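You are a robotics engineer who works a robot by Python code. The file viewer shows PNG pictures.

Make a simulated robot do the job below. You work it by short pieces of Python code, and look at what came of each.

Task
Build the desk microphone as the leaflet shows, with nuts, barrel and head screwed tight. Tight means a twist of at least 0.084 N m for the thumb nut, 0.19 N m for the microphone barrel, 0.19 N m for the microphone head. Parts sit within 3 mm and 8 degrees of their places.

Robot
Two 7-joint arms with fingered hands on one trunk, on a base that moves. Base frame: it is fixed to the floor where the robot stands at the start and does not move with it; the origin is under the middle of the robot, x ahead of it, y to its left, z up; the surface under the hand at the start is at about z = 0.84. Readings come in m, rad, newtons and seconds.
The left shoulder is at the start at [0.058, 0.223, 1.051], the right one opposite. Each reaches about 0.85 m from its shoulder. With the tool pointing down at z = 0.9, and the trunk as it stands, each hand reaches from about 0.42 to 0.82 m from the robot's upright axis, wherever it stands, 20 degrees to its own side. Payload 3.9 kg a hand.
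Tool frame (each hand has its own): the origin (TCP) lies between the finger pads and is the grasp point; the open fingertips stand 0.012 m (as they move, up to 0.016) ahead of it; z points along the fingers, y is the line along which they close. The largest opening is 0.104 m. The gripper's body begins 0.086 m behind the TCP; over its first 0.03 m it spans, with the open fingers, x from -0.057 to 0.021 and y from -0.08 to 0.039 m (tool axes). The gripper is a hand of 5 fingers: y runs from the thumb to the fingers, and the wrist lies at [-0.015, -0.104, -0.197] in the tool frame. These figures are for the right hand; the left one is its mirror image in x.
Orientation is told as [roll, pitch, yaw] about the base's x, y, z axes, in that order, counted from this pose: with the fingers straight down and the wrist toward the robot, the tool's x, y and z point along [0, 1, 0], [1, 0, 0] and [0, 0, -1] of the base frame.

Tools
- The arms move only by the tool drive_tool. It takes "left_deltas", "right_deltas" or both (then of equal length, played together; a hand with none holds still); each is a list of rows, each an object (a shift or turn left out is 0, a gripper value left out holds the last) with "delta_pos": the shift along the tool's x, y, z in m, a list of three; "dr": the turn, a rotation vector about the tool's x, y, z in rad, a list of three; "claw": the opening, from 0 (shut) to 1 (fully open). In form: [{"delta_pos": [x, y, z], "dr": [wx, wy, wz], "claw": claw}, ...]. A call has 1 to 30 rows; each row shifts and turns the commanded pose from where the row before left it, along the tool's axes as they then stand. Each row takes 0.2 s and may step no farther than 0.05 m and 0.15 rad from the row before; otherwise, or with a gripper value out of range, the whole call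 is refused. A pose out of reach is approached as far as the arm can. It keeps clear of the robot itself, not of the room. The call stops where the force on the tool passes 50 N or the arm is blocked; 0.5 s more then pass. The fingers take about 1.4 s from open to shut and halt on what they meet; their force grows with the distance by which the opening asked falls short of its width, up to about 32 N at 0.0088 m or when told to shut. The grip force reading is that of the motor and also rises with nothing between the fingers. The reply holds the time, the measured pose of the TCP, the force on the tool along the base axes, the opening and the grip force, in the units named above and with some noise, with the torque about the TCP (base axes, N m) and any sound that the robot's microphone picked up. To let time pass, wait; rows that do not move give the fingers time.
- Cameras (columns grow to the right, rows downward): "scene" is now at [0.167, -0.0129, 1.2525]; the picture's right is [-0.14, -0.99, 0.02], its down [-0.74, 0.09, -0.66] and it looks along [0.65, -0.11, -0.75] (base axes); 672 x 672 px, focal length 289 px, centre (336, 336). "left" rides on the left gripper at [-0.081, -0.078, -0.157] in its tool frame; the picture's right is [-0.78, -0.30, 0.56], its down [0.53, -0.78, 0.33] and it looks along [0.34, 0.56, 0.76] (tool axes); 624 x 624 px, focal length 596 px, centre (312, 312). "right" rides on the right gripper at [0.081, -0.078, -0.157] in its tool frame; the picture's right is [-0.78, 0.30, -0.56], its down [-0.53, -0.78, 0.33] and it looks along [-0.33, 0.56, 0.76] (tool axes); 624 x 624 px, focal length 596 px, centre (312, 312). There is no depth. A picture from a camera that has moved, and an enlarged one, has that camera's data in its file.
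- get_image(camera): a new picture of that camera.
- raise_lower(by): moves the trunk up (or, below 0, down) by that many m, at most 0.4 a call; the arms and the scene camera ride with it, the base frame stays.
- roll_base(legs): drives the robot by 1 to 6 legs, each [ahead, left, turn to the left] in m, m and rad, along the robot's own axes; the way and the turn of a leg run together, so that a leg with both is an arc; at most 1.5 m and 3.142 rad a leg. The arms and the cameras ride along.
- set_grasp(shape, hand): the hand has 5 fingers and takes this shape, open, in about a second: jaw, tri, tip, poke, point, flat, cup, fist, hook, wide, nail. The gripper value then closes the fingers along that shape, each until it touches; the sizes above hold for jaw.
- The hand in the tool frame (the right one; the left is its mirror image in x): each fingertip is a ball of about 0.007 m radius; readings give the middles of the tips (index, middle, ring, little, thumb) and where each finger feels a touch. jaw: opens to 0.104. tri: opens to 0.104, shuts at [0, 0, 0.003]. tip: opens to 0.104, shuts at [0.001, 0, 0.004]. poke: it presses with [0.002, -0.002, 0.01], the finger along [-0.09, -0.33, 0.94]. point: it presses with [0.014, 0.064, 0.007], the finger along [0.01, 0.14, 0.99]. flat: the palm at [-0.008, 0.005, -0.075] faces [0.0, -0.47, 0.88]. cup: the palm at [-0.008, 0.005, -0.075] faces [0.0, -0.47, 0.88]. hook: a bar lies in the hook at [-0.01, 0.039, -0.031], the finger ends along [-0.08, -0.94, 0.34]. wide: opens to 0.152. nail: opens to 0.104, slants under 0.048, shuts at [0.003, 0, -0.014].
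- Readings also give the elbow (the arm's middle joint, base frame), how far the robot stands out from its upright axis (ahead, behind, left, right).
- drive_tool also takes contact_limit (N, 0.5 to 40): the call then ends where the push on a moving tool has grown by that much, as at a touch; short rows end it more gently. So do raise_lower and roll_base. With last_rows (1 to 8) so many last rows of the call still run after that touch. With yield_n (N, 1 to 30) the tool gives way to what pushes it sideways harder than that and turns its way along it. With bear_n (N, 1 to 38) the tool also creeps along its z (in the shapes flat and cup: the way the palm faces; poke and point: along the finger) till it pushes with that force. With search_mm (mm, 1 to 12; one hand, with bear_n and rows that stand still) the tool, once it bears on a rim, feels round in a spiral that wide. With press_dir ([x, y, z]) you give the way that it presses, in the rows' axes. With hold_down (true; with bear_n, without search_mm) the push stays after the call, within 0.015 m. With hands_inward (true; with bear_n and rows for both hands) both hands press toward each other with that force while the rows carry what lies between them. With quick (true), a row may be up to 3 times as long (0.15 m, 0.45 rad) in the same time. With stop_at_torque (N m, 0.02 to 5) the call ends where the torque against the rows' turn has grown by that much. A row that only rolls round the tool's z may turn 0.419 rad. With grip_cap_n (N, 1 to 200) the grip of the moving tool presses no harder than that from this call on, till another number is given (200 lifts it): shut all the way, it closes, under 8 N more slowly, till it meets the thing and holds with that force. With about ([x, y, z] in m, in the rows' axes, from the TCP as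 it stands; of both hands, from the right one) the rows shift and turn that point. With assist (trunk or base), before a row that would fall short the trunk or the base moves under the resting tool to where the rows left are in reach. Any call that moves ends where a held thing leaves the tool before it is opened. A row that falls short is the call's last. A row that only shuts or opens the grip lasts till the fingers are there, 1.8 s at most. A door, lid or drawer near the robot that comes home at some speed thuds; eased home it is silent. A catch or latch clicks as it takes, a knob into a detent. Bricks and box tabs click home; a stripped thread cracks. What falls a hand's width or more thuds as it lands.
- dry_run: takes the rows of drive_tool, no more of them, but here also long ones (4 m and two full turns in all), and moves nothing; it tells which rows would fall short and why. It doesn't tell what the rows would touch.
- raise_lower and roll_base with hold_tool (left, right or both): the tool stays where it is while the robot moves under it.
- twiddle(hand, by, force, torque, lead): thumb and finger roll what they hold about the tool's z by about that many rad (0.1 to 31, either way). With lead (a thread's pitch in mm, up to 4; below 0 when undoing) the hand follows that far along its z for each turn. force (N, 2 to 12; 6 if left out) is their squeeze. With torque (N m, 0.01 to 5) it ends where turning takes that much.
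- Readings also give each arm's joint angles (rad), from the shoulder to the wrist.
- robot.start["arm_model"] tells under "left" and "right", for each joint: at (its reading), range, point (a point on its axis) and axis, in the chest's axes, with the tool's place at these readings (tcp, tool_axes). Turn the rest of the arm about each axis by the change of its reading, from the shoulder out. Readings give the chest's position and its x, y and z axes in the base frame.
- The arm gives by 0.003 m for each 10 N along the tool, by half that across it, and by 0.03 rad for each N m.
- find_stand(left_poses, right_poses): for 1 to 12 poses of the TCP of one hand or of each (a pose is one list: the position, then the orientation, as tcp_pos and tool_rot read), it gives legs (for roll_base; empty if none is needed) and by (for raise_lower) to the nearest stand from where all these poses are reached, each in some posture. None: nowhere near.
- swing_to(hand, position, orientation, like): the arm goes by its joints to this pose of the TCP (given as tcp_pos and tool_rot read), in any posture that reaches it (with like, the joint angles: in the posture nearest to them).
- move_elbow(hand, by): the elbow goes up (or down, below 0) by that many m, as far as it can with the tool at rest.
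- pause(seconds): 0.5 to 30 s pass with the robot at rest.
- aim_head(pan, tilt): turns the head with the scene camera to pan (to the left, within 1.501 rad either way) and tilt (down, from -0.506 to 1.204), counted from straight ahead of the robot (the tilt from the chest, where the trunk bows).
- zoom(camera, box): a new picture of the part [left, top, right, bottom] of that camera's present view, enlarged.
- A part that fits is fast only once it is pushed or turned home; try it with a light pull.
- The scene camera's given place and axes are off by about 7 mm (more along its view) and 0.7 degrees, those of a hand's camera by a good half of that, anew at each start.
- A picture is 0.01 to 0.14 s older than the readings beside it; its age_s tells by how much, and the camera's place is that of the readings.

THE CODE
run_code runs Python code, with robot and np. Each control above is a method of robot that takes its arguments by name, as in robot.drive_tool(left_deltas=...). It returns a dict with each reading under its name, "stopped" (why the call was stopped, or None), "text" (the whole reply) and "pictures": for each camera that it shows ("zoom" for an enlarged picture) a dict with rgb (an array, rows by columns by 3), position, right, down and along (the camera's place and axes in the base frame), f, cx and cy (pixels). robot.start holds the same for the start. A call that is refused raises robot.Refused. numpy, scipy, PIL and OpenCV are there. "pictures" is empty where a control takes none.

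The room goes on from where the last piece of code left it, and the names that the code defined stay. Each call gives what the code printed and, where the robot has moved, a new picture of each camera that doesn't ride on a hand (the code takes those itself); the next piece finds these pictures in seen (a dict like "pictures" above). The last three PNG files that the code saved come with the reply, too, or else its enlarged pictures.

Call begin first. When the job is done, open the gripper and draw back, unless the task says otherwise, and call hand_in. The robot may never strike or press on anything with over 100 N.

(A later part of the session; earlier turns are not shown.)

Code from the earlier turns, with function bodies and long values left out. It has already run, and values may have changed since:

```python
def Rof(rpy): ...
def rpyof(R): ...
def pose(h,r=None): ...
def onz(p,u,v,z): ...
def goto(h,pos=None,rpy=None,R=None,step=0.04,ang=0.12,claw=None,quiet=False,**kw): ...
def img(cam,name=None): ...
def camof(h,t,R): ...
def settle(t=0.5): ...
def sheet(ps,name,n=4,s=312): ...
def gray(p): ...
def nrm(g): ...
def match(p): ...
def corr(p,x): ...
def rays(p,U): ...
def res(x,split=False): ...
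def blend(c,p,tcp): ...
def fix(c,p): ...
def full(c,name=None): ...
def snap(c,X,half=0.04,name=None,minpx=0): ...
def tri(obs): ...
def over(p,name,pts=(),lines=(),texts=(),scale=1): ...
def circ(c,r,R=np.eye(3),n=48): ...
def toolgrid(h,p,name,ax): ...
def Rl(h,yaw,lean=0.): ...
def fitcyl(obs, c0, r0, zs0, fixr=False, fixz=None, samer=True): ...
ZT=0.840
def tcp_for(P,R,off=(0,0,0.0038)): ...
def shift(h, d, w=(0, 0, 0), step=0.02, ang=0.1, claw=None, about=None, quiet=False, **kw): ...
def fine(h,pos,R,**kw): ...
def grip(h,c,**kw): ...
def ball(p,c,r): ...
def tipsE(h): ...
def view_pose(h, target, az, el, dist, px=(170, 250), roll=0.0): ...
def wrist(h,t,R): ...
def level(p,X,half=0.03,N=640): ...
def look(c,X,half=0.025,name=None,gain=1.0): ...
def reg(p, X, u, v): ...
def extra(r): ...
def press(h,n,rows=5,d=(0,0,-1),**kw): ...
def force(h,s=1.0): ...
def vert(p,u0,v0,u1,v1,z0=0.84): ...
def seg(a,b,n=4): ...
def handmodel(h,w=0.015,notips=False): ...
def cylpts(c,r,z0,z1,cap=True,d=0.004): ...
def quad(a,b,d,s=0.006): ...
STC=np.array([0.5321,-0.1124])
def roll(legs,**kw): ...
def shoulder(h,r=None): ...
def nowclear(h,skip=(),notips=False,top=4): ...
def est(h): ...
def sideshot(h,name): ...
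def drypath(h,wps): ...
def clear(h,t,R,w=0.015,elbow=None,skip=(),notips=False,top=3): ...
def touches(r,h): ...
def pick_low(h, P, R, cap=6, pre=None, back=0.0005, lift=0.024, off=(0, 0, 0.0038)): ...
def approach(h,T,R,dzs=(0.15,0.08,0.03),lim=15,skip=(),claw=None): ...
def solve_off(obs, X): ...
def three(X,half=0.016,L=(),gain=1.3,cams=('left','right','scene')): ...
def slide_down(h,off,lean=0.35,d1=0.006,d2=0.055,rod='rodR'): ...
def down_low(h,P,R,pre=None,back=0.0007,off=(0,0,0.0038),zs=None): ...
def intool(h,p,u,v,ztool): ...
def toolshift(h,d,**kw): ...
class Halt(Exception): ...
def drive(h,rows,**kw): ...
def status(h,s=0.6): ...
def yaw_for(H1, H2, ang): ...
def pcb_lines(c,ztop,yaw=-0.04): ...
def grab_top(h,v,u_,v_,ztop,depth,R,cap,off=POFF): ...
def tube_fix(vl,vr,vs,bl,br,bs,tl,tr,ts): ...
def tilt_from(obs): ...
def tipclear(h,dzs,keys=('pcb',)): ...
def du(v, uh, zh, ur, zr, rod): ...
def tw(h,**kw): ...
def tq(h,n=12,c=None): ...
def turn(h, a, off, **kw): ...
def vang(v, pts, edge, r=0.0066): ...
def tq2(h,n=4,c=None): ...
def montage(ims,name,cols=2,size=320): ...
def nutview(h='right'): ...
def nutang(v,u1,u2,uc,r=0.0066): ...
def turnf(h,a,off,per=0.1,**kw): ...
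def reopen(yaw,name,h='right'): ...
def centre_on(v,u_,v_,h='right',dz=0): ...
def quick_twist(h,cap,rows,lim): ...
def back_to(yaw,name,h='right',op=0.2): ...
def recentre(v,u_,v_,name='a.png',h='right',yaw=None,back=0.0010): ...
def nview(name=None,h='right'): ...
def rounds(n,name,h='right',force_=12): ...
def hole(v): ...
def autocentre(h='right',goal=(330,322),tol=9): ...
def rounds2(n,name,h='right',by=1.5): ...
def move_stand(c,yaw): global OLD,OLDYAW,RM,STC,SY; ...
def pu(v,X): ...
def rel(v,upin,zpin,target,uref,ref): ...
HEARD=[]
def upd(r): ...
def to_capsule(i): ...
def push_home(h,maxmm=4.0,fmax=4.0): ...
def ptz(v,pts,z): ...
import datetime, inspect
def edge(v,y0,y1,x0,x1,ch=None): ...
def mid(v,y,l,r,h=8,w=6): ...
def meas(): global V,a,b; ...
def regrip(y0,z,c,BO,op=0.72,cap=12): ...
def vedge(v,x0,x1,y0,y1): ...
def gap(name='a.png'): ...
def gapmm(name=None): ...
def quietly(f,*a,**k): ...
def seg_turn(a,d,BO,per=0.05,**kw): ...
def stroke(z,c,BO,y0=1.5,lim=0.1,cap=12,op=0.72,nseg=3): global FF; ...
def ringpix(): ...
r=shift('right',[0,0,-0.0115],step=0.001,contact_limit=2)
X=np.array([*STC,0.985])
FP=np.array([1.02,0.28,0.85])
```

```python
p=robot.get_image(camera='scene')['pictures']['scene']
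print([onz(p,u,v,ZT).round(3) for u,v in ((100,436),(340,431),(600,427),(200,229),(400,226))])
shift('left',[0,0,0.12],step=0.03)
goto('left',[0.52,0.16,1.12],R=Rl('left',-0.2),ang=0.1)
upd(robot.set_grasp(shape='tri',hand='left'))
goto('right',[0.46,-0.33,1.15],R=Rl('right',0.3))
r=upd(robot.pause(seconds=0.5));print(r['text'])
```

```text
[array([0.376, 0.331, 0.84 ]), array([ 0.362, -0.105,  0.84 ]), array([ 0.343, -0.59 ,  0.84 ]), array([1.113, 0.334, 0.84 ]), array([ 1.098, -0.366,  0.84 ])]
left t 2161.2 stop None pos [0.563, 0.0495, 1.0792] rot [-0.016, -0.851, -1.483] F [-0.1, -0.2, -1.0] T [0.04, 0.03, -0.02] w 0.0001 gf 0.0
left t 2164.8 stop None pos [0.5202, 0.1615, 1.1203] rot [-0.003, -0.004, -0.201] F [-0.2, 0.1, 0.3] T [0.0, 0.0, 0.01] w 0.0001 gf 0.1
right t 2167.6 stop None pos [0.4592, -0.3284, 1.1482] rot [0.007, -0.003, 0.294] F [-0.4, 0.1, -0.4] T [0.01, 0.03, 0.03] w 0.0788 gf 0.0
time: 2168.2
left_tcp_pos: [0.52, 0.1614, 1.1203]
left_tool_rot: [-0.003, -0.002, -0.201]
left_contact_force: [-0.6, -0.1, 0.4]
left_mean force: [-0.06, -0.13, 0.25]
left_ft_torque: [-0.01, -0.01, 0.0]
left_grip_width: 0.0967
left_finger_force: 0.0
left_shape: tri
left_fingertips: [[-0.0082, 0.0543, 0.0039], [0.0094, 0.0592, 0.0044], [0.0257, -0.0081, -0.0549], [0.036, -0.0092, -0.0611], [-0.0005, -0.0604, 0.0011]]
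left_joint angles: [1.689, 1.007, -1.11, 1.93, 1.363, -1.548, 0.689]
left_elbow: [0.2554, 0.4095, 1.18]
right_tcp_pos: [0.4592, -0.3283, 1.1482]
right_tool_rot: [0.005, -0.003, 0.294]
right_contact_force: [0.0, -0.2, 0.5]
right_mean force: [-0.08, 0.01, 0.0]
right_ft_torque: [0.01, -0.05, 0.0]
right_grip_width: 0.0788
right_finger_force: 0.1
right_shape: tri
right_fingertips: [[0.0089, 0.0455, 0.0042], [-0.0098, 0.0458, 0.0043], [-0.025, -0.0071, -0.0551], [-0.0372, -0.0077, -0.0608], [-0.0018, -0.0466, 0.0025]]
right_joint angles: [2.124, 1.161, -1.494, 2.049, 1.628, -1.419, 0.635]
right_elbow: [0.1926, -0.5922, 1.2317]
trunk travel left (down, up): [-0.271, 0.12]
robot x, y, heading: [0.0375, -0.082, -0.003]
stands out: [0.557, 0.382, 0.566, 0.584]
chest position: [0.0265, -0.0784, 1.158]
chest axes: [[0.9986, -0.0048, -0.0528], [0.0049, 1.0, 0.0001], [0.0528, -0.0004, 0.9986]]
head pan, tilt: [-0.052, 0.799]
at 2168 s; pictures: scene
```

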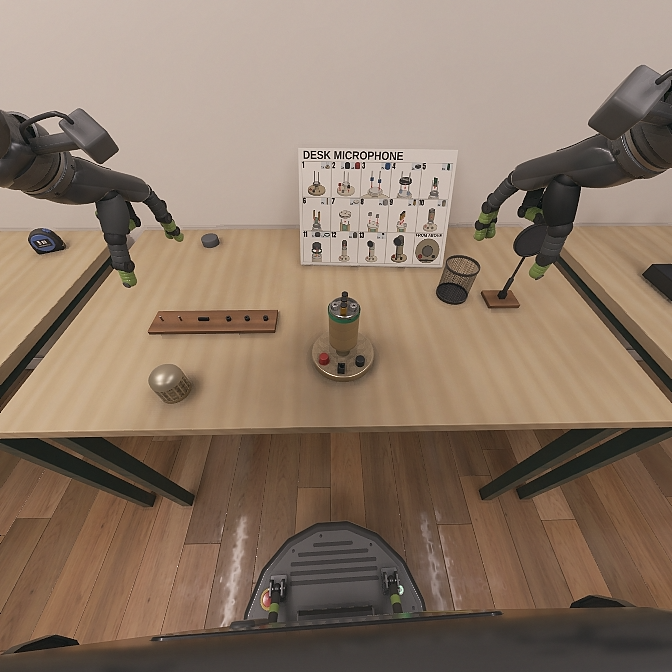

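```python
roll([[0.0,0.20,0.0],[0,0,-0.6]])
dx=0.11;c_,s_=np.cos(-0.6),np.sin(-0.6)
roll([[dx*c_,-dx*s_,0.0]],contact_limit=5)
upd(robot.aim_head(pan=0.65,tilt=0.7))
FP=np.array([1.022,0.28,0.853])
for pit in (0,-0.15):
  for yw in (0.0,-0.3):
    R=Rof([0,pit,yw]);print(pit,yw);drypath('left',[(np.array([0.85,0.25,1.05]),R),(FP+[0,0,0.07],R),(FP,R)])
```

```text
None [0.0417, 0.1247, -0.605] [0.557, 0.382, 0.566, 0.584] [0.4983, 0.4035, 1.1778] [-0.1255, -0.3881, 1.2285]
None [0.1528, 0.1189, -0.604] [0.558, 0.382, 0.566, 0.584] [0.6064, 0.4025, 1.1786] [-0.015, -0.3904, 1.2291]
0 0.0
every row is in reach
0 -0.3
left hand would fall short: row 3 (row 3: the arm is stretched; short by 0.028 m and 0.0 rad; the last pose is in reach with the trunk moved by -0.15 m; with assist the robot looks for a place from which the rows are in reach)
-0.15 0.0
every row is in reach
-0.15 -0.3
every row is in reach
at 2178 s; pictures: scene
```

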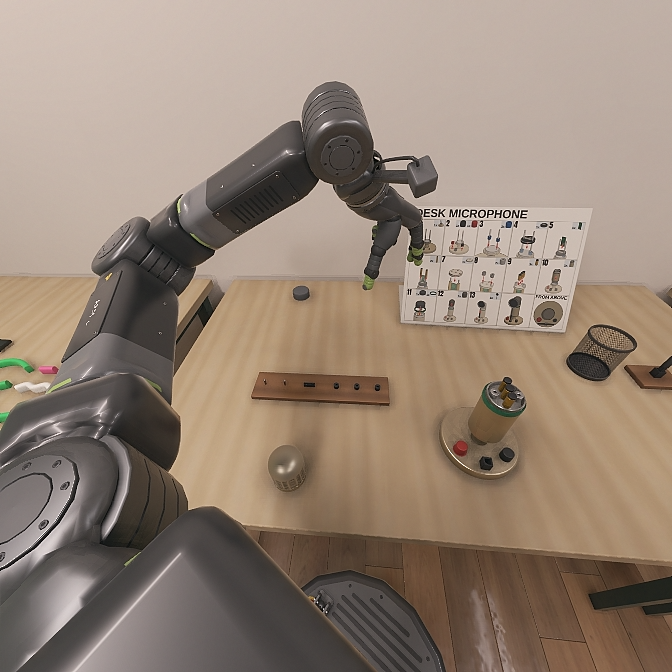

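```python
roll([[0.025*c_,-0.025*s_,0.0]],contact_limit=5)
RF=Rof([0,0,0.0])
goto('left',[0.80,0.25,1.05],R=RF,claw=0.75)
goto('left',[1.0,0.28,0.93],R=RF,step=0.025)
V=three(FP,half=0.05,cams=('left','scene'),L=[circ([FP[0],FP[1],0.84],0.026),circ([FP[0],FP[1],0.862],0.026)])
full('left','l.png')
```

```text
None [0.1761, 0.1203, -0.607] [0.556, 0.383, 0.565, 0.585] [0.6328, 0.4022, 1.1761] [0.01, -0.3926, 1.2281]
left t 2183.6 stop None pos [0.8009, 0.2512, 1.0513] rot [0.001, -0.005, 0.001] F [0.4, 0.1, 0.6] T [-0.04, 0.0, 0.0] w 0.0789 gf 0.0
left t 2186.9 stop None pos [1.0006, 0.2766, 0.9283] rot [0.001, 0.004, 0.0] F [-0.5, 0.7, -0.3] T [0.02, -0.02, -0.01] w 0.0789 gf 0.1
at 2187 s; pictures: scene, a.png, b.png, l.png
```

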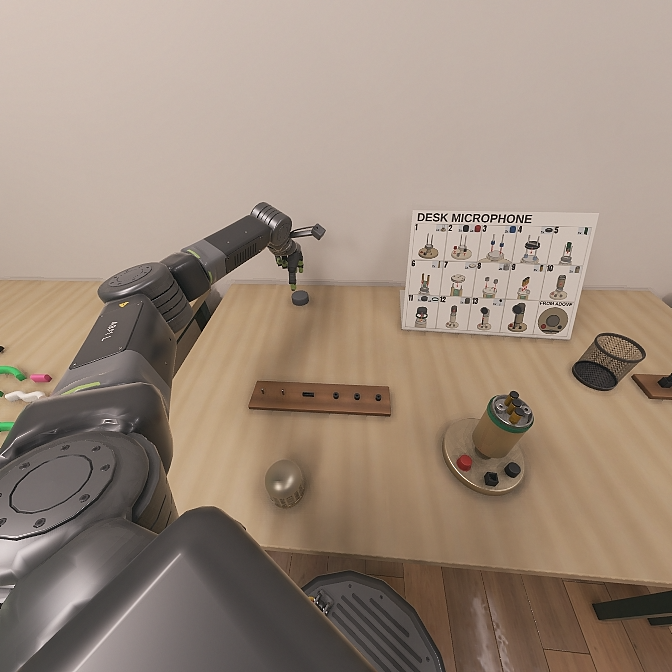

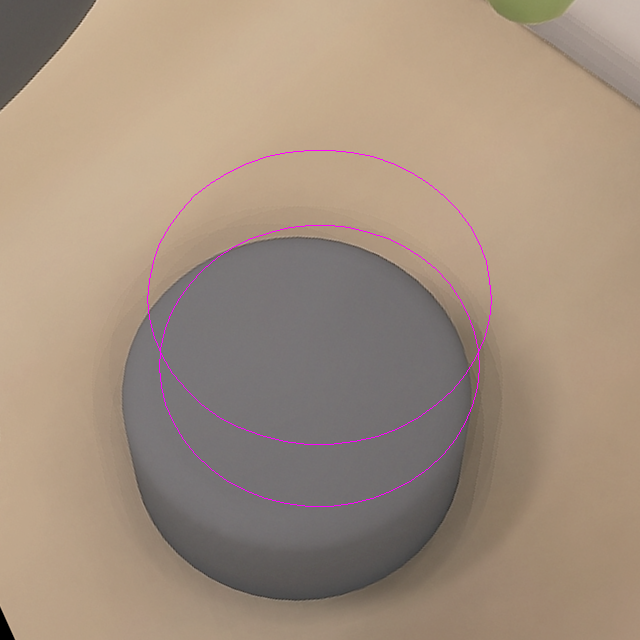

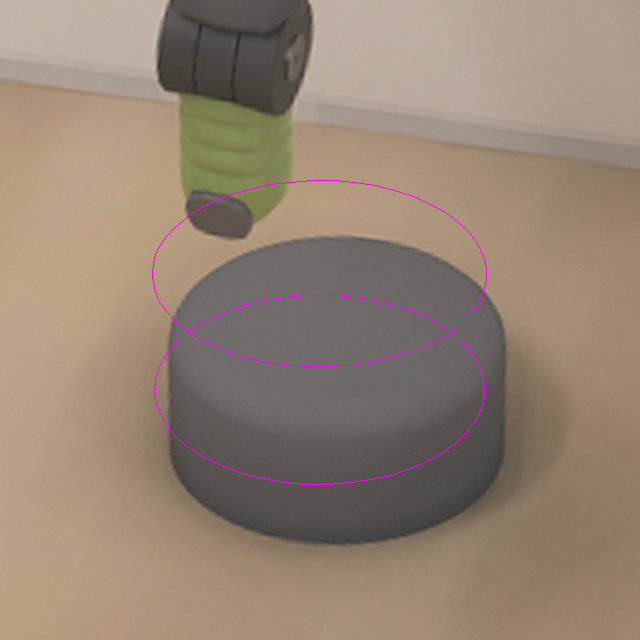

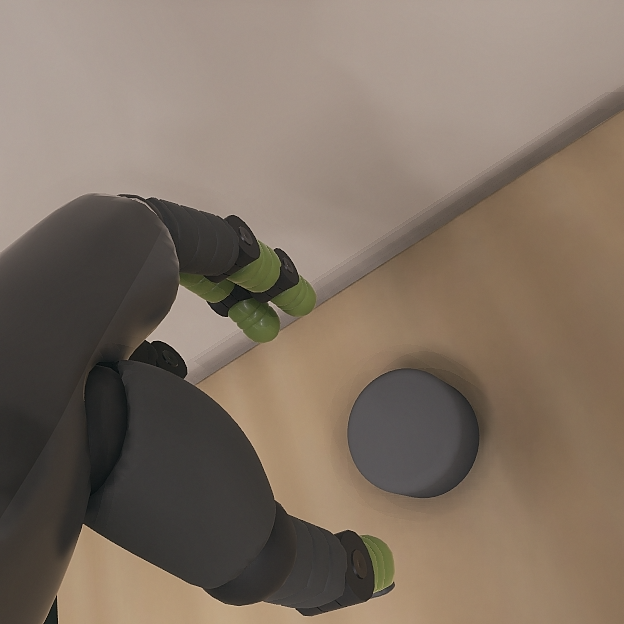

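```python
def cen(v,u,vv,r,z=ZT):
    q=onz(v,u,vv,z);d=q-v['position'];d[2]=0;d/=np.linalg.norm(d);return q+d*r
c1=cen(V[0],300,600,0.026);c2=cen(V[1],337,543,0.026);print(c1,c2)
FC=c1.copy()
t,R=est('left')
T=np.array([FC[0],FC[1],0.885]);shift('left',T-t,step=0.015)
V=three(np.array([FC[0],FC[1],0.855]),half=0.06,cams=('left','scene'),L=[circ([FC[0],FC[1],0.84],0.026),circ([FC[0],FC[1],0.862],0.026)])
print(est('left')[0])
```

```text
[1.008  0.2728 0.84  ] [1.0079 0.2742 0.84  ]
left t 2188.6 stop None pos [1.0071, 0.2733, 0.8851] rot [0.0, 0.004, -0.002] F [0.5, 0.5, 0.4] T [-0.02, 0.03, -0.02] w 0.0789 gf 0.0
[1.0077 0.2734 0.8854]
at 2189 s; pictures: scene, a.png, b.png
```

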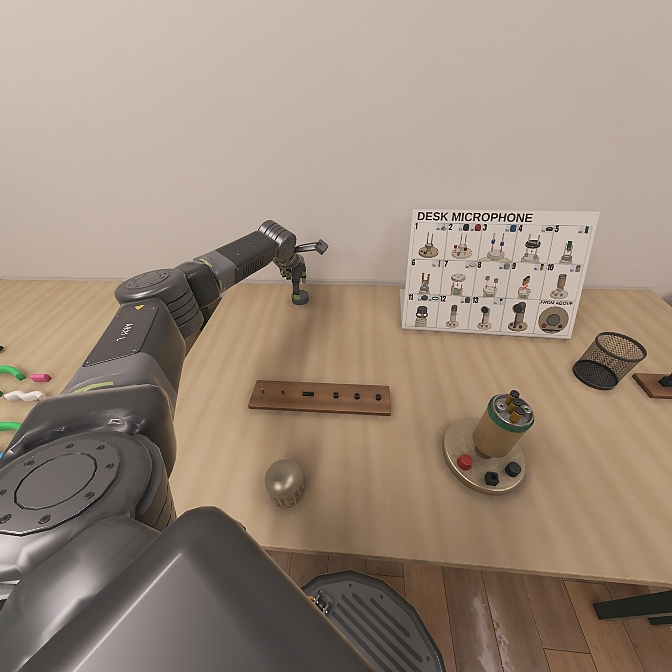

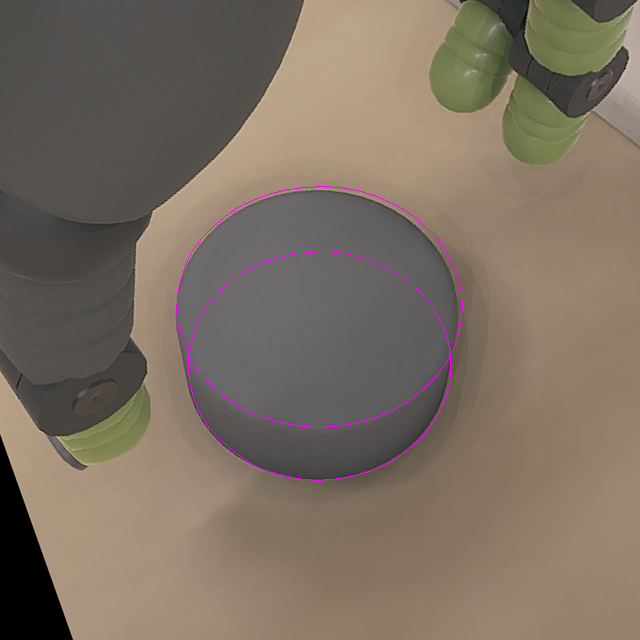

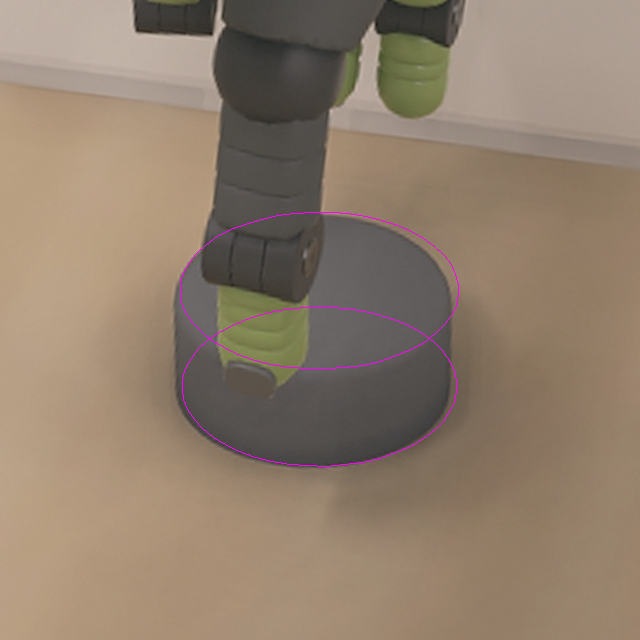

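```python
t,R=est('left')
T=np.array([FC[0]-0.0003,FC[1],0.856]);r=shift('left',T-t,step=0.004,contact_limit=3)
grip('left',0.0,grip_cap_n=5);status('left')
shift('left',[0,0,0.02],step=0.005);status('left')
V=three(np.array([FC[0],FC[1],0.87]),half=0.06,cams=('left','scene'))
```

```text
left t 2191.0 stop None pos [1.0077, 0.2717, 0.8545] rot [0.001, 0.006, -0.002] F [0.6, -0.7, -0.3] T [0.0, -0.04, 0.01] w 0.0789 gf 0.1
left t 2192.8 stop None pos [1.0083, 0.2725, 0.8564] rot [0.003, 0.005, 0.0] F [0.2, 0.2, 0.7] T [0.01, 0.0, 0.0] w 0.0483 gf 0.1
['left_fingertips: [[-0.0099, 0.0279, 0.0041], [0.0073, 0.0288, 0.0041], [0.0252, -0.0066, -0.0551], [0.0358, -0.0096, -0.0613], [0.0003, -0.0361, 0.0037]]', 'left_touch: [[-0.0069, 0.0224, 0.0035], -, -, -, [0.0003, -0.0289, 0.0044]]']
['left_touch: [[-0.0059, 0.0221, 0.0039], [0.0078, 0.0223, 0.0027], -, -, [0.0, -0.0284, 0.0043]]']
  tips [-0.0093, 0.0267, 0.0043] [0.0094, 0.028, 0.0039] [0.0, -0.0338, 0.0032] w 0.046 gf 5.0 F [0.15, 0.2, 0.11] z 0.8562
left t 2194.6 stop None pos [1.0077, 0.272, 0.8758] rot [0.003, 0.005, -0.002] F [-0.8, 0.7, 0.3] T [0.01, 0.02, 0.01] w 0.0448 gf 5.4
['left_touch: [[-0.0066, 0.0223, 0.0037], [0.0077, 0.0224, 0.0032], -, -, [0.0, -0.0292, 0.0039]]']
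  tips [-0.0092, 0.0263, 0.004] [0.0089, 0.028, 0.0042] [-0.0002, -0.0358, 0.0028] w 0.0448 gf 4.3 F [-0.04, 0.07, 0.15] z 0.8756
at 2196 s; pictures: scene, a.png, b.png
```

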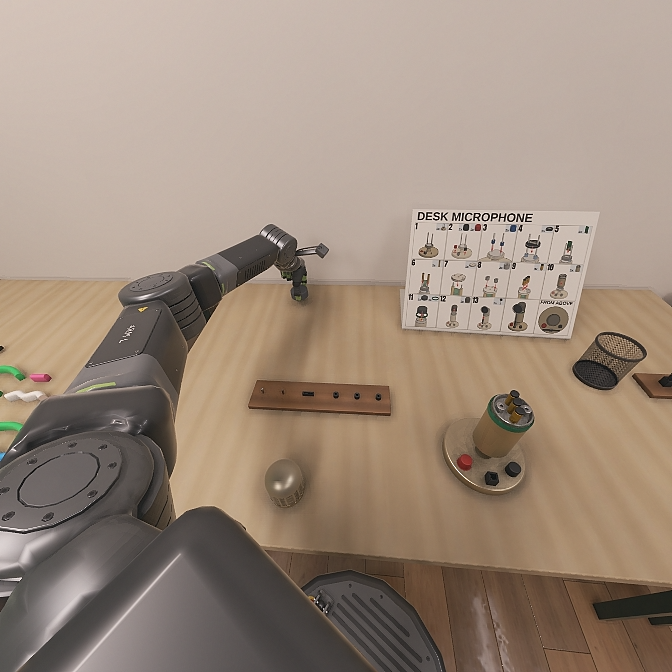

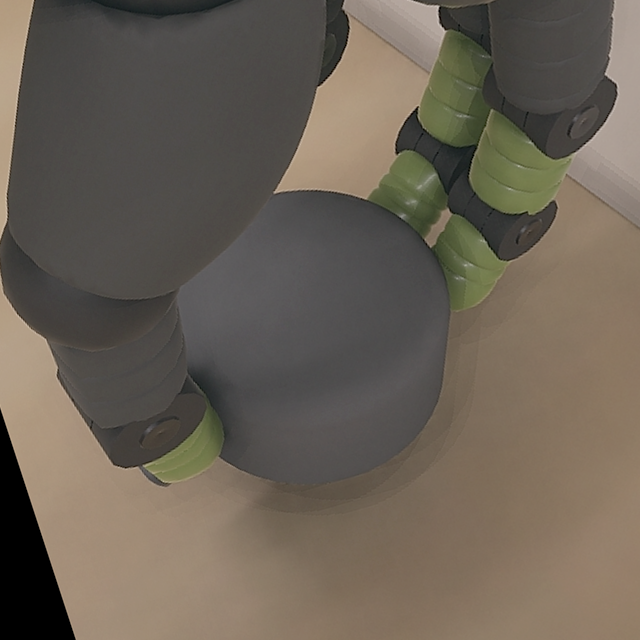

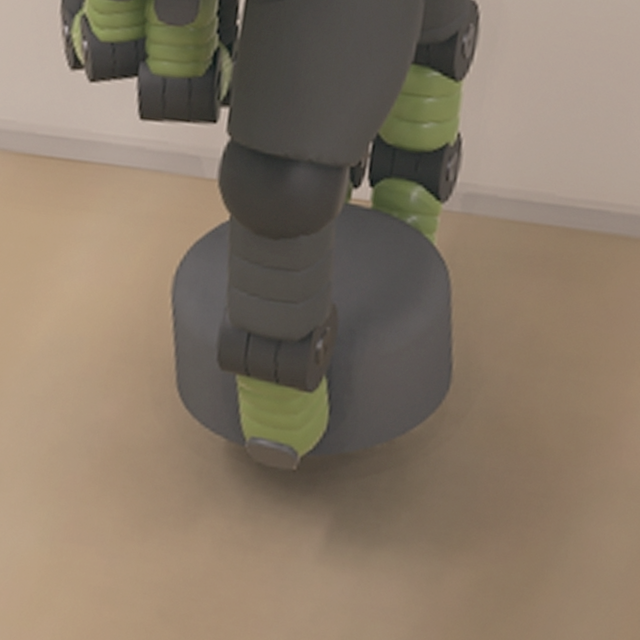

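```python
goto('left',[0.96,0.27,0.97],R=RF,step=0.015,quiet=True)
goto('left',[0.74,0.12,1.10],R=Rof([0,0,-0.75]),step=0.02,ang=0.06);status('left')
r=upd(robot.pause(seconds=0.5));bx,by,bh=r['robot x, y, heading']
dx=0.0375-bx
roll([[dx*np.cos(bh),-dx*np.sin(bh),0.0],[0,0,-bh]])
r=upd(robot.pause(seconds=0.5));bx,by,bh=r['robot x, y, heading']
d=np.array([0.0375-bx,-0.10-by]);roll([[float(d@[np.cos(bh),np.sin(bh)]),float(d@[-np.sin(bh),np.cos(bh)]),0.0]])
upd(robot.aim_head(pan=-0.03,tilt=0.8));status('left');print(pose('left')[0],pose('right')[0])
```

```text
left t 2201.7 stop None pos [0.7398, 0.122, 1.0981] rot [0.001, -0.002, -0.753] F [0.0, 0.7, -0.4] T [0.02, -0.01, 0.0] w 0.0442 gf 5.1
['left_touch: [[-0.0071, 0.0213, 0.0041], [0.0069, 0.0211, 0.0029], -, -, [0.0003, -0.0292, 0.0039]]']
  tips [-0.0095, 0.0266, 0.0044] [0.0076, 0.0274, 0.0035] [0.0005, -0.0334, 0.0031] w 0.0442 gf 4.8 F [-0.18, 0.26, -0.33] z 1.098
None [0.0405, 0.1183, 0.002] [0.528, 0.381, 0.6, 0.584] [0.1871, 0.6443, 1.1675] [0.1924, -0.3919, 1.2307]
None [0.0347, -0.0966, 0.004] [0.528, 0.381, 0.6, 0.584] [0.1828, 0.426, 1.1628] [0.1915, -0.6151, 1.2319]
['left_touch: [[-0.0071, 0.022, 0.004], [0.008, 0.0221, 0.0027], -, -, [0.0, -0.0288, 0.0046]]']
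  tips [-0.0087, 0.026, 0.0037] [0.0088, 0.0263, 0.0026] [-0.0001, -0.035, 0.0021] w 0.0444 gf 5.3 F [0.07, 0.16, 0.1] z 1.0982
[0.4983 0.2239 1.0982] [ 0.4573 -0.3457  1.1498]
at 2211 s; pictures: scene
```

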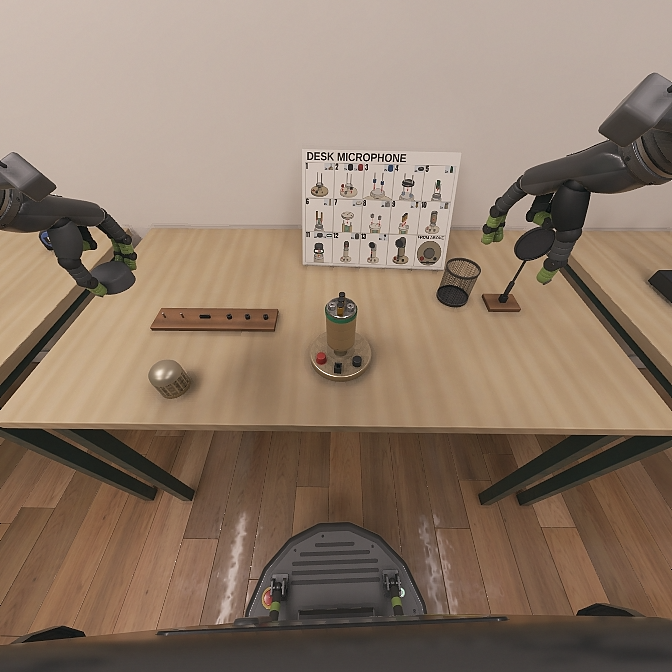

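```python
for az,el,d in ((1.3,0.1,0.34),(1.4,0.1,0.34),(1.35,0.12,0.36)):
    tv,Rv=view_pose('right',[*STC,1.0],az,el,d)[:2]
    print(tv.round(3),rpyof(Rv).round(2),wrist('right',tv,Rv).round(3),clear('right',tv,Rv,top=4));drypath('right',[(tv+[0,0,0.08],Rv),(tv,Rv)])
```

```text
[ 0.545 -0.292  0.995] [ 0.01 -0.89  1.38] [ 0.521 -0.51   1.039] [(102, 'pop'), (122, 'body'), (128, 'plate'), (129, 'caps')]
every row is in reach
[ 0.562 -0.289  0.995] [ 0.01 -0.89  1.48] [ 0.56  -0.508  1.039] [(63, 'pop'), (118, 'cup'), (122, 'body'), (128, 'plate')]
every row is in reach
[ 0.549 -0.31   1.001] [ 0.02 -0.87  1.43] [ 0.537 -0.528  1.049] [(86, 'pop'), (135, 'cup'), (141, 'body'), (147, 'plate')]
every row is in reach
at 2211 s; pictures: scene
```

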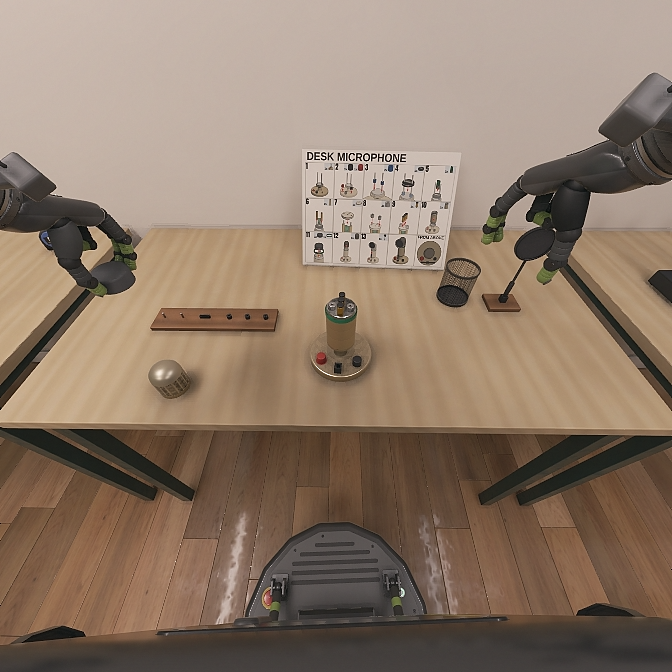

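```python
upd(robot.set_grasp(shape='poke',hand='right'))
tv,Rv=view_pose('right',[*STC,1.0],1.3,0.08,0.34)
goto('right',tv+[-0.02,0,0.12],R=Rv,ang=0.1,quiet=True);nowclear('right')
goto('right',tv,R=Rv,step=0.025);nowclear('right')
RL=Rl('left',-0.9);FO=np.array([0,-0.003,0.016])  # foam bottom centre in the tool
goto('left',[0.52,0.05,1.08],R=RL,step=0.02,ang=0.06,quiet=True)
goto('left',np.array([*STC,1.035])-RL@FO,R=RL,step=0.015);status('left')
X=np.array([*STC,1.02])
V=three(X,half=0.05,cams=('right','scene','left'))
```

```text
right clear [(146, 'pop'), (171, 'body'), (173, 'caps'), (177, 'rodR')] upper arm (392, 'pop') elbow [ 0.2161 -0.6063  1.1024]
right t 2217.3 stop None pos [0.5444, -0.2945, 0.9937] rot [0.009, -0.909, 1.384] F [1.2, 0.6, 0.6] T [-0.03, 0.02, 0.01] w 0.0 gf 0.0
right clear [(103, 'pop'), (128, 'body'), (134, 'plate'), (136, 'caps')] upper arm (382, 'pop') elbow [ 0.2223 -0.5677  1.0173]
left t 2224.0 stop None pos [0.5277, -0.1235, 1.0526] rot [-0.001, -0.004, -0.899] F [-0.1, 0.1, -0.5] T [-0.01, 0.0, 0.02] w 0.0438 gf 5.4
['left_touch: [[-0.0066, 0.0224, 0.0037], [0.0077, 0.0225, 0.0035], -, -, [0.0004, -0.0279, 0.0035]]']
  tips [-0.0089, 0.027, 0.0038] [0.0093, 0.0279, 0.004] [-0.0005, -0.0338, 0.0032] w 0.0438 gf 4.9 F [0.17, -0.01, 0.03] z 1.0521
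at 2225 s; pictures: scene, a.png, b.png, c.png
```

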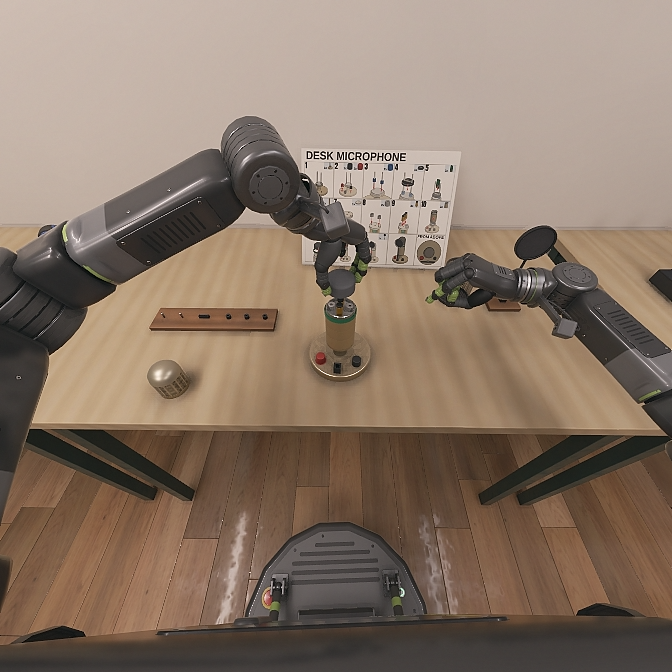

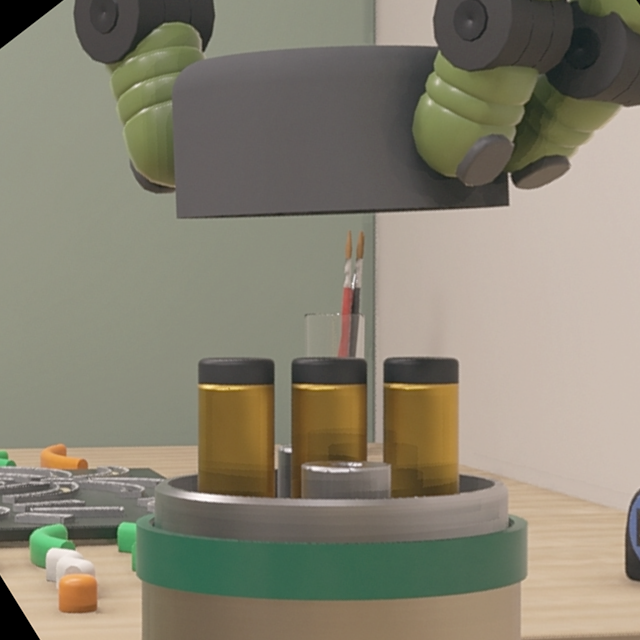

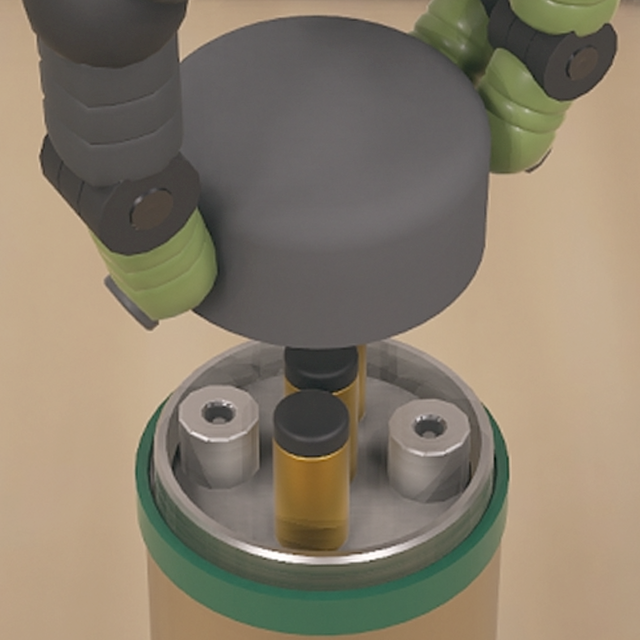

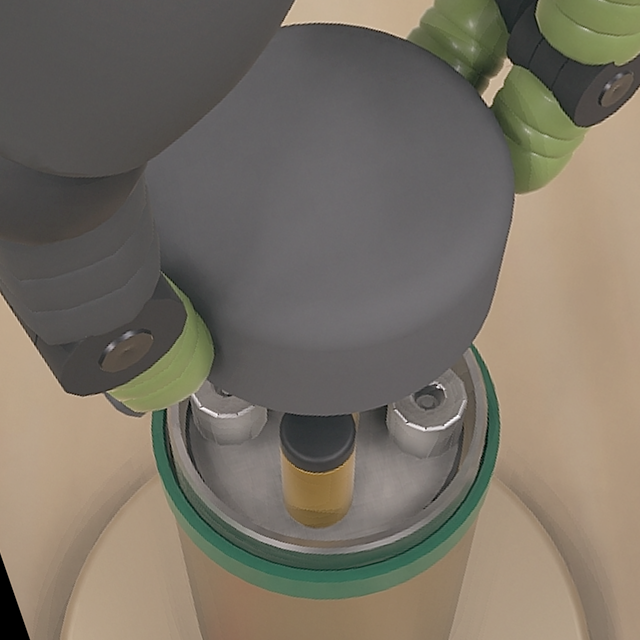

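```python
shift('left',[0,0,0.06],step=0.015)
settle()
a=look('right',np.array([*STC,1.10]),0.04,name='a.png',gain=1.8)
full('right','r.png')
```

```text
left t 2226.3 stop None pos [0.5285, -0.1229, 1.1115] rot [-0.001, -0.006, -0.899] F [0.7, 0.1, -0.5] T [0.03, 0.01, -0.01] w 0.0438 gf 5.1
at 2227 s; pictures: scene, a.png, r.png
```

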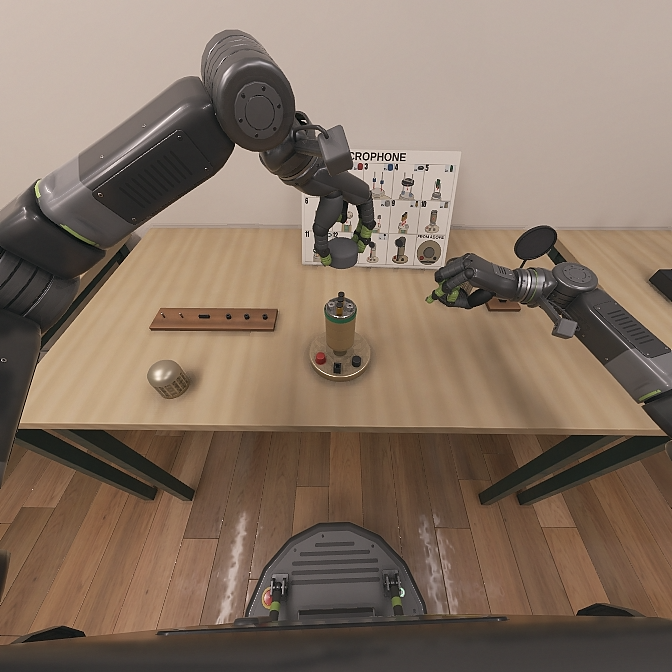

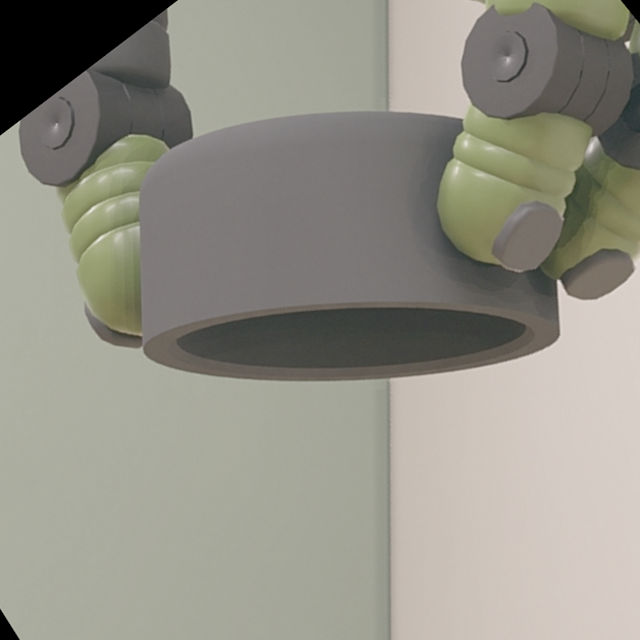

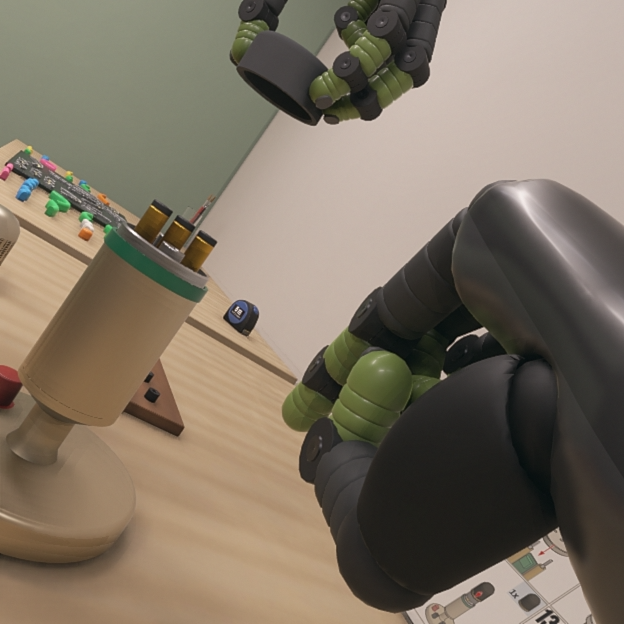

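```python
el=np.arcsin(a['along'][2]);print('view el',el-(341-320)/a['f'],'ellipse',np.arcsin(78/417))
fw=a['along'][:2]/np.linalg.norm(a['along'][:2])
tl=-0.032*a['right'][:2]+(np.arcsin(78/417)-(el-(341-320)/a['f']))*fw;print(tl)
w=np.cross([tl[0],tl[1],1],[0,0,1])
o=solve_off([(V[0],343-330),(V[1],0)],X)
shift('left',[-o[0],-o[1],-0.06],w=w,about=[*STC,1.096],step=0.012,quiet=True)
shift('left',[0,0,-0.017],step=0.004,contact_limit=2)
X=np.array([*STC,1.01])
V=three(X,half=0.045,cams=('right','scene','left'));print(pose('left')[0])
```

```text
view el 0.20582766765027544 ellipse 0.18815864733475446
[-0.0356 -0.0085]
offset mm [ 2.08 -0.1 ] resid [0. 0.]
left t 2229.9 stop None pos [0.5271, -0.1234, 1.0349] rot [-0.031, 0.015, -0.892] F [-0.7, 0.3, 0.7] T [0.0, 0.02, 0.01] w 0.044 gf 5.7
[ 0.5271 -0.1233  1.0352]
at 2230 s; pictures: scene, a.png, b.png, c.png
```

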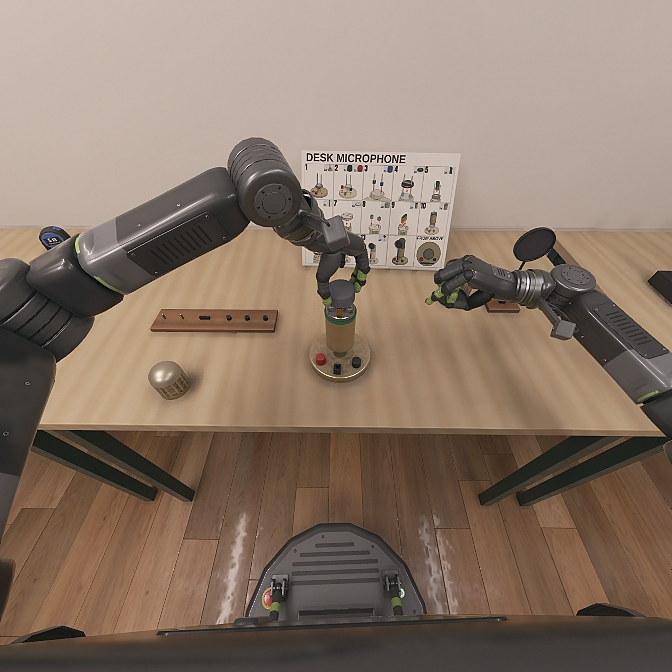

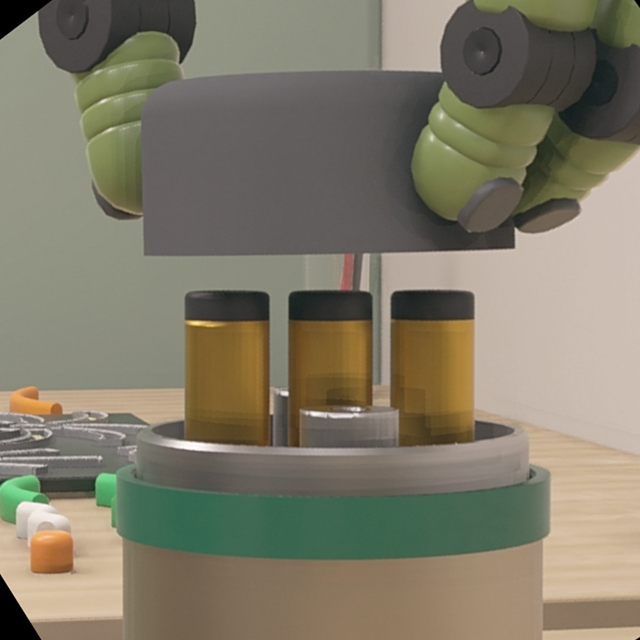

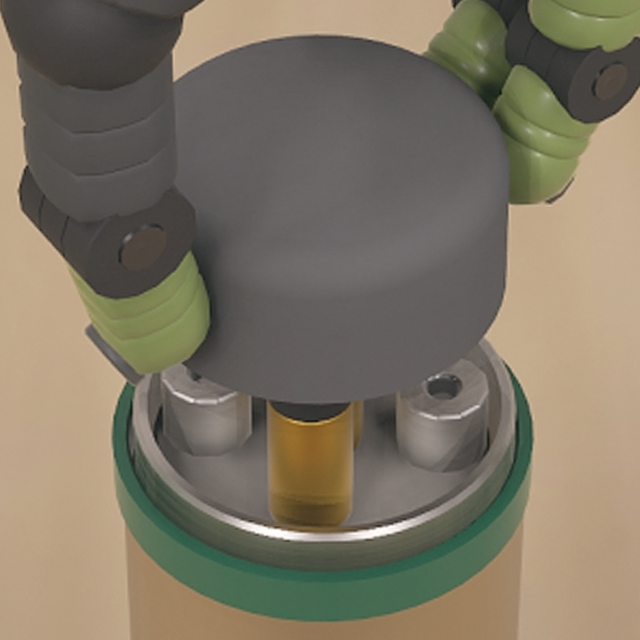

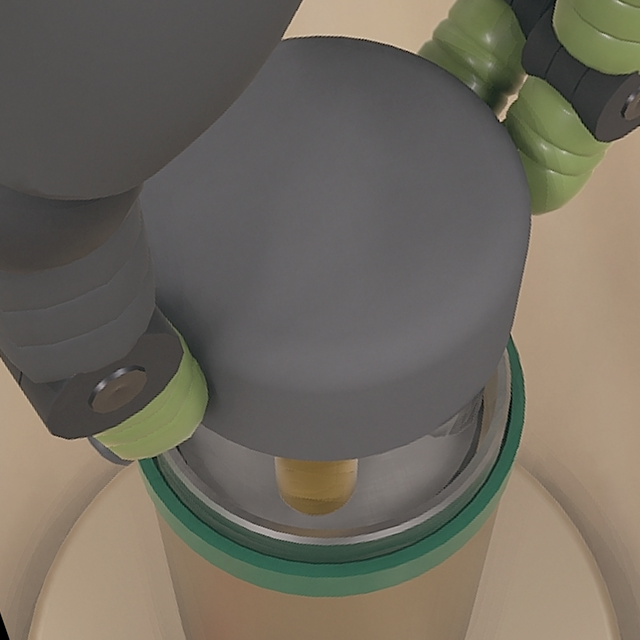

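```python
shift('left',[0,-0.0004,-0.003],step=0.001,contact_limit=2,quiet=True)
r=shift('left',[0,0,-0.024],step=0.0012,contact_limit=2);status('left');extra(r)
V=three(X,half=0.045,cams=('right','scene','left'));print(pose('left')[0])
```

```text
left t 2235.0 stop stopped in row 15 (left hand): the force on the tool changed by as much as was asked; the commanded pose now lies on the row's line, as far along as the tool got pos [0.5257, -0.1228, 1.0167] rot [-0.031, 0.015, -0.892] F [-0.3, 0.1, 1.7] T [0.03, 0.05, -0.01] w 0.0451 gf 5.0
['left_touch: [[-0.0056, 0.022, 0.0034], [0.0083, 0.0218, 0.0023], -, -, [0.0002, -0.0296, 0.0043]]']
  tips [-0.0096, 0.0261, 0.0038] [0.0093, 0.0273, 0.0028] [0.0002, -0.0332, 0.0027] w 0.0451 gf 4.8 F [0.08, 0.54, 1.26] z 1.0167
  >> ["stopped in row 15 (left hand): the force on the tool changed by as much as was asked; the commanded pose now lies on the row's line, as far along as the tool got"]
[ 0.5257 -0.1228  1.0167]
at 2236 s; pictures: scene, a.png, b.png, c.png
```

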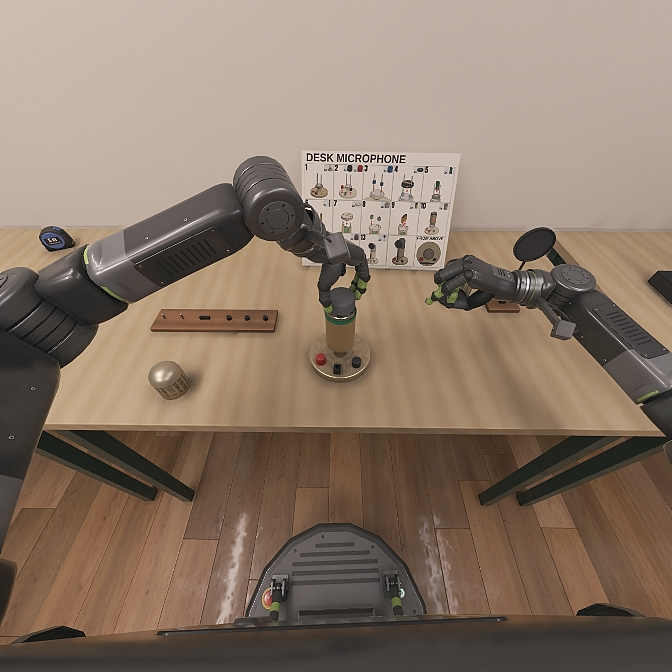

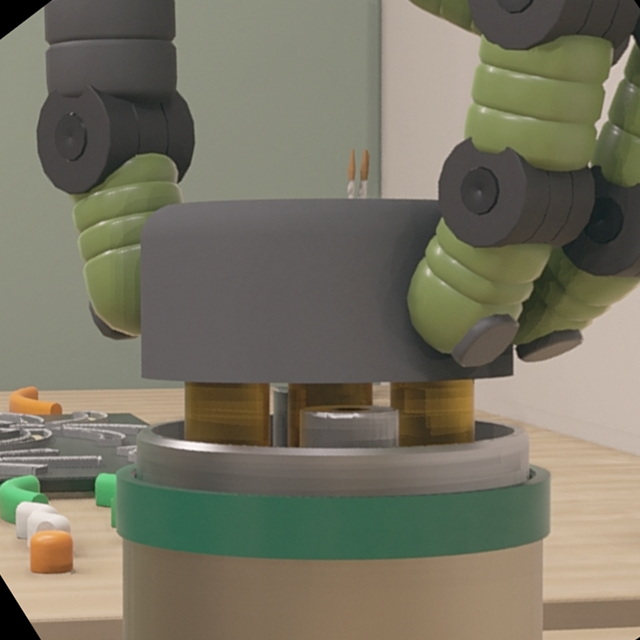

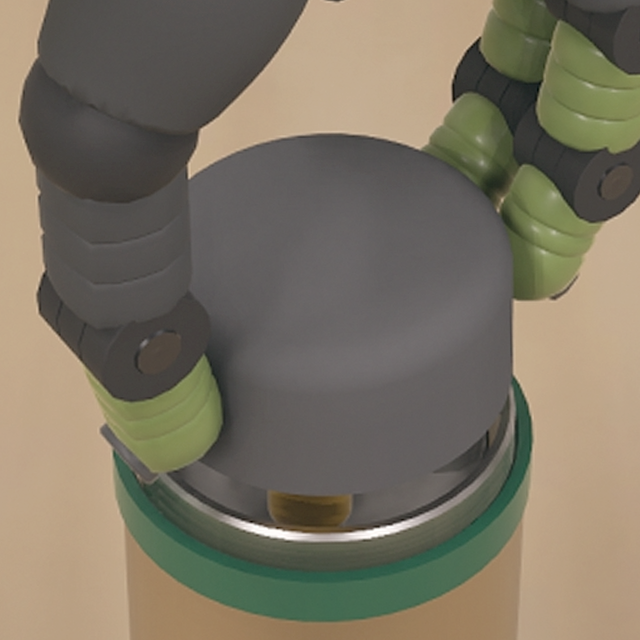

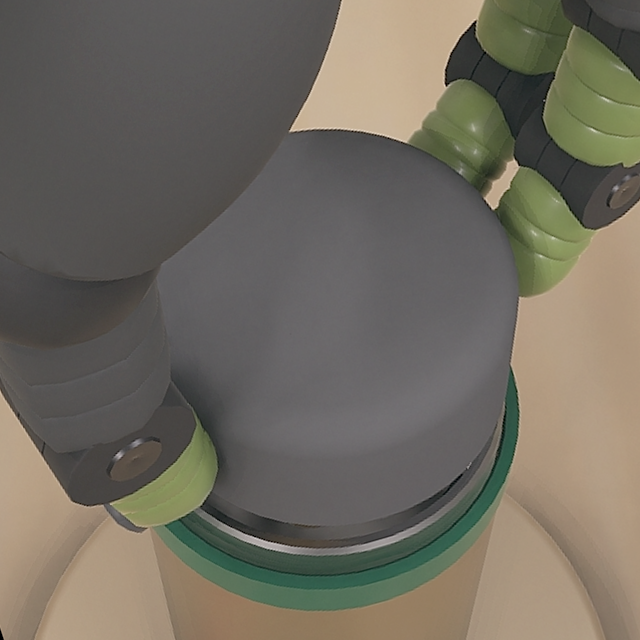

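```python
push_home('left',4,5.0);status('left')
V=three(X,half=0.045,cams=('right','scene'));print(pose('left')[0],HEARD[-2:])
```

```text
F [-0.5, 0.44, 1.78] pos [0.5256, -0.1228, 1.0163]
F [-0.96, 0.31, 1.7] pos [0.5264, -0.1243, 1.0174]
F [-0.1, 0.41, 2.42] pos [0.5264, -0.1243, 1.0172]
F [-0.02, 0.39, 2.67] pos [0.5267, -0.1246, 1.0157]
F [-0.17, 0.6, 4.56] pos [0.5268, -0.1247, 1.0154]
F [-0.52, 0.21, 4.88] pos [0.5268, -0.1248, 1.0154]
F [-0.88, 0.7, 6.23] pos [0.527, -0.124, 1.0154]
['left_touch: [[-0.0057, 0.022, 0.0045], [0.0071, 0.0218, 0.0034], -, -, [-0.0001, -0.0293, 0.0036]]']
  tips [-0.0093, 0.0259, 0.0038] [0.0079, 0.027, 0.0024] [-0.0012, -0.0345, 0.0029] w 0.0454 gf 5.2 F [-0.58, 0.22, 5.96] z 1.0154
[ 0.527  -0.124   1.0154] [(1615.7, 'heard: snap'), (1669.9, 'heard: snap')]
at 2244 s; pictures: scene, a.png, b.png
```

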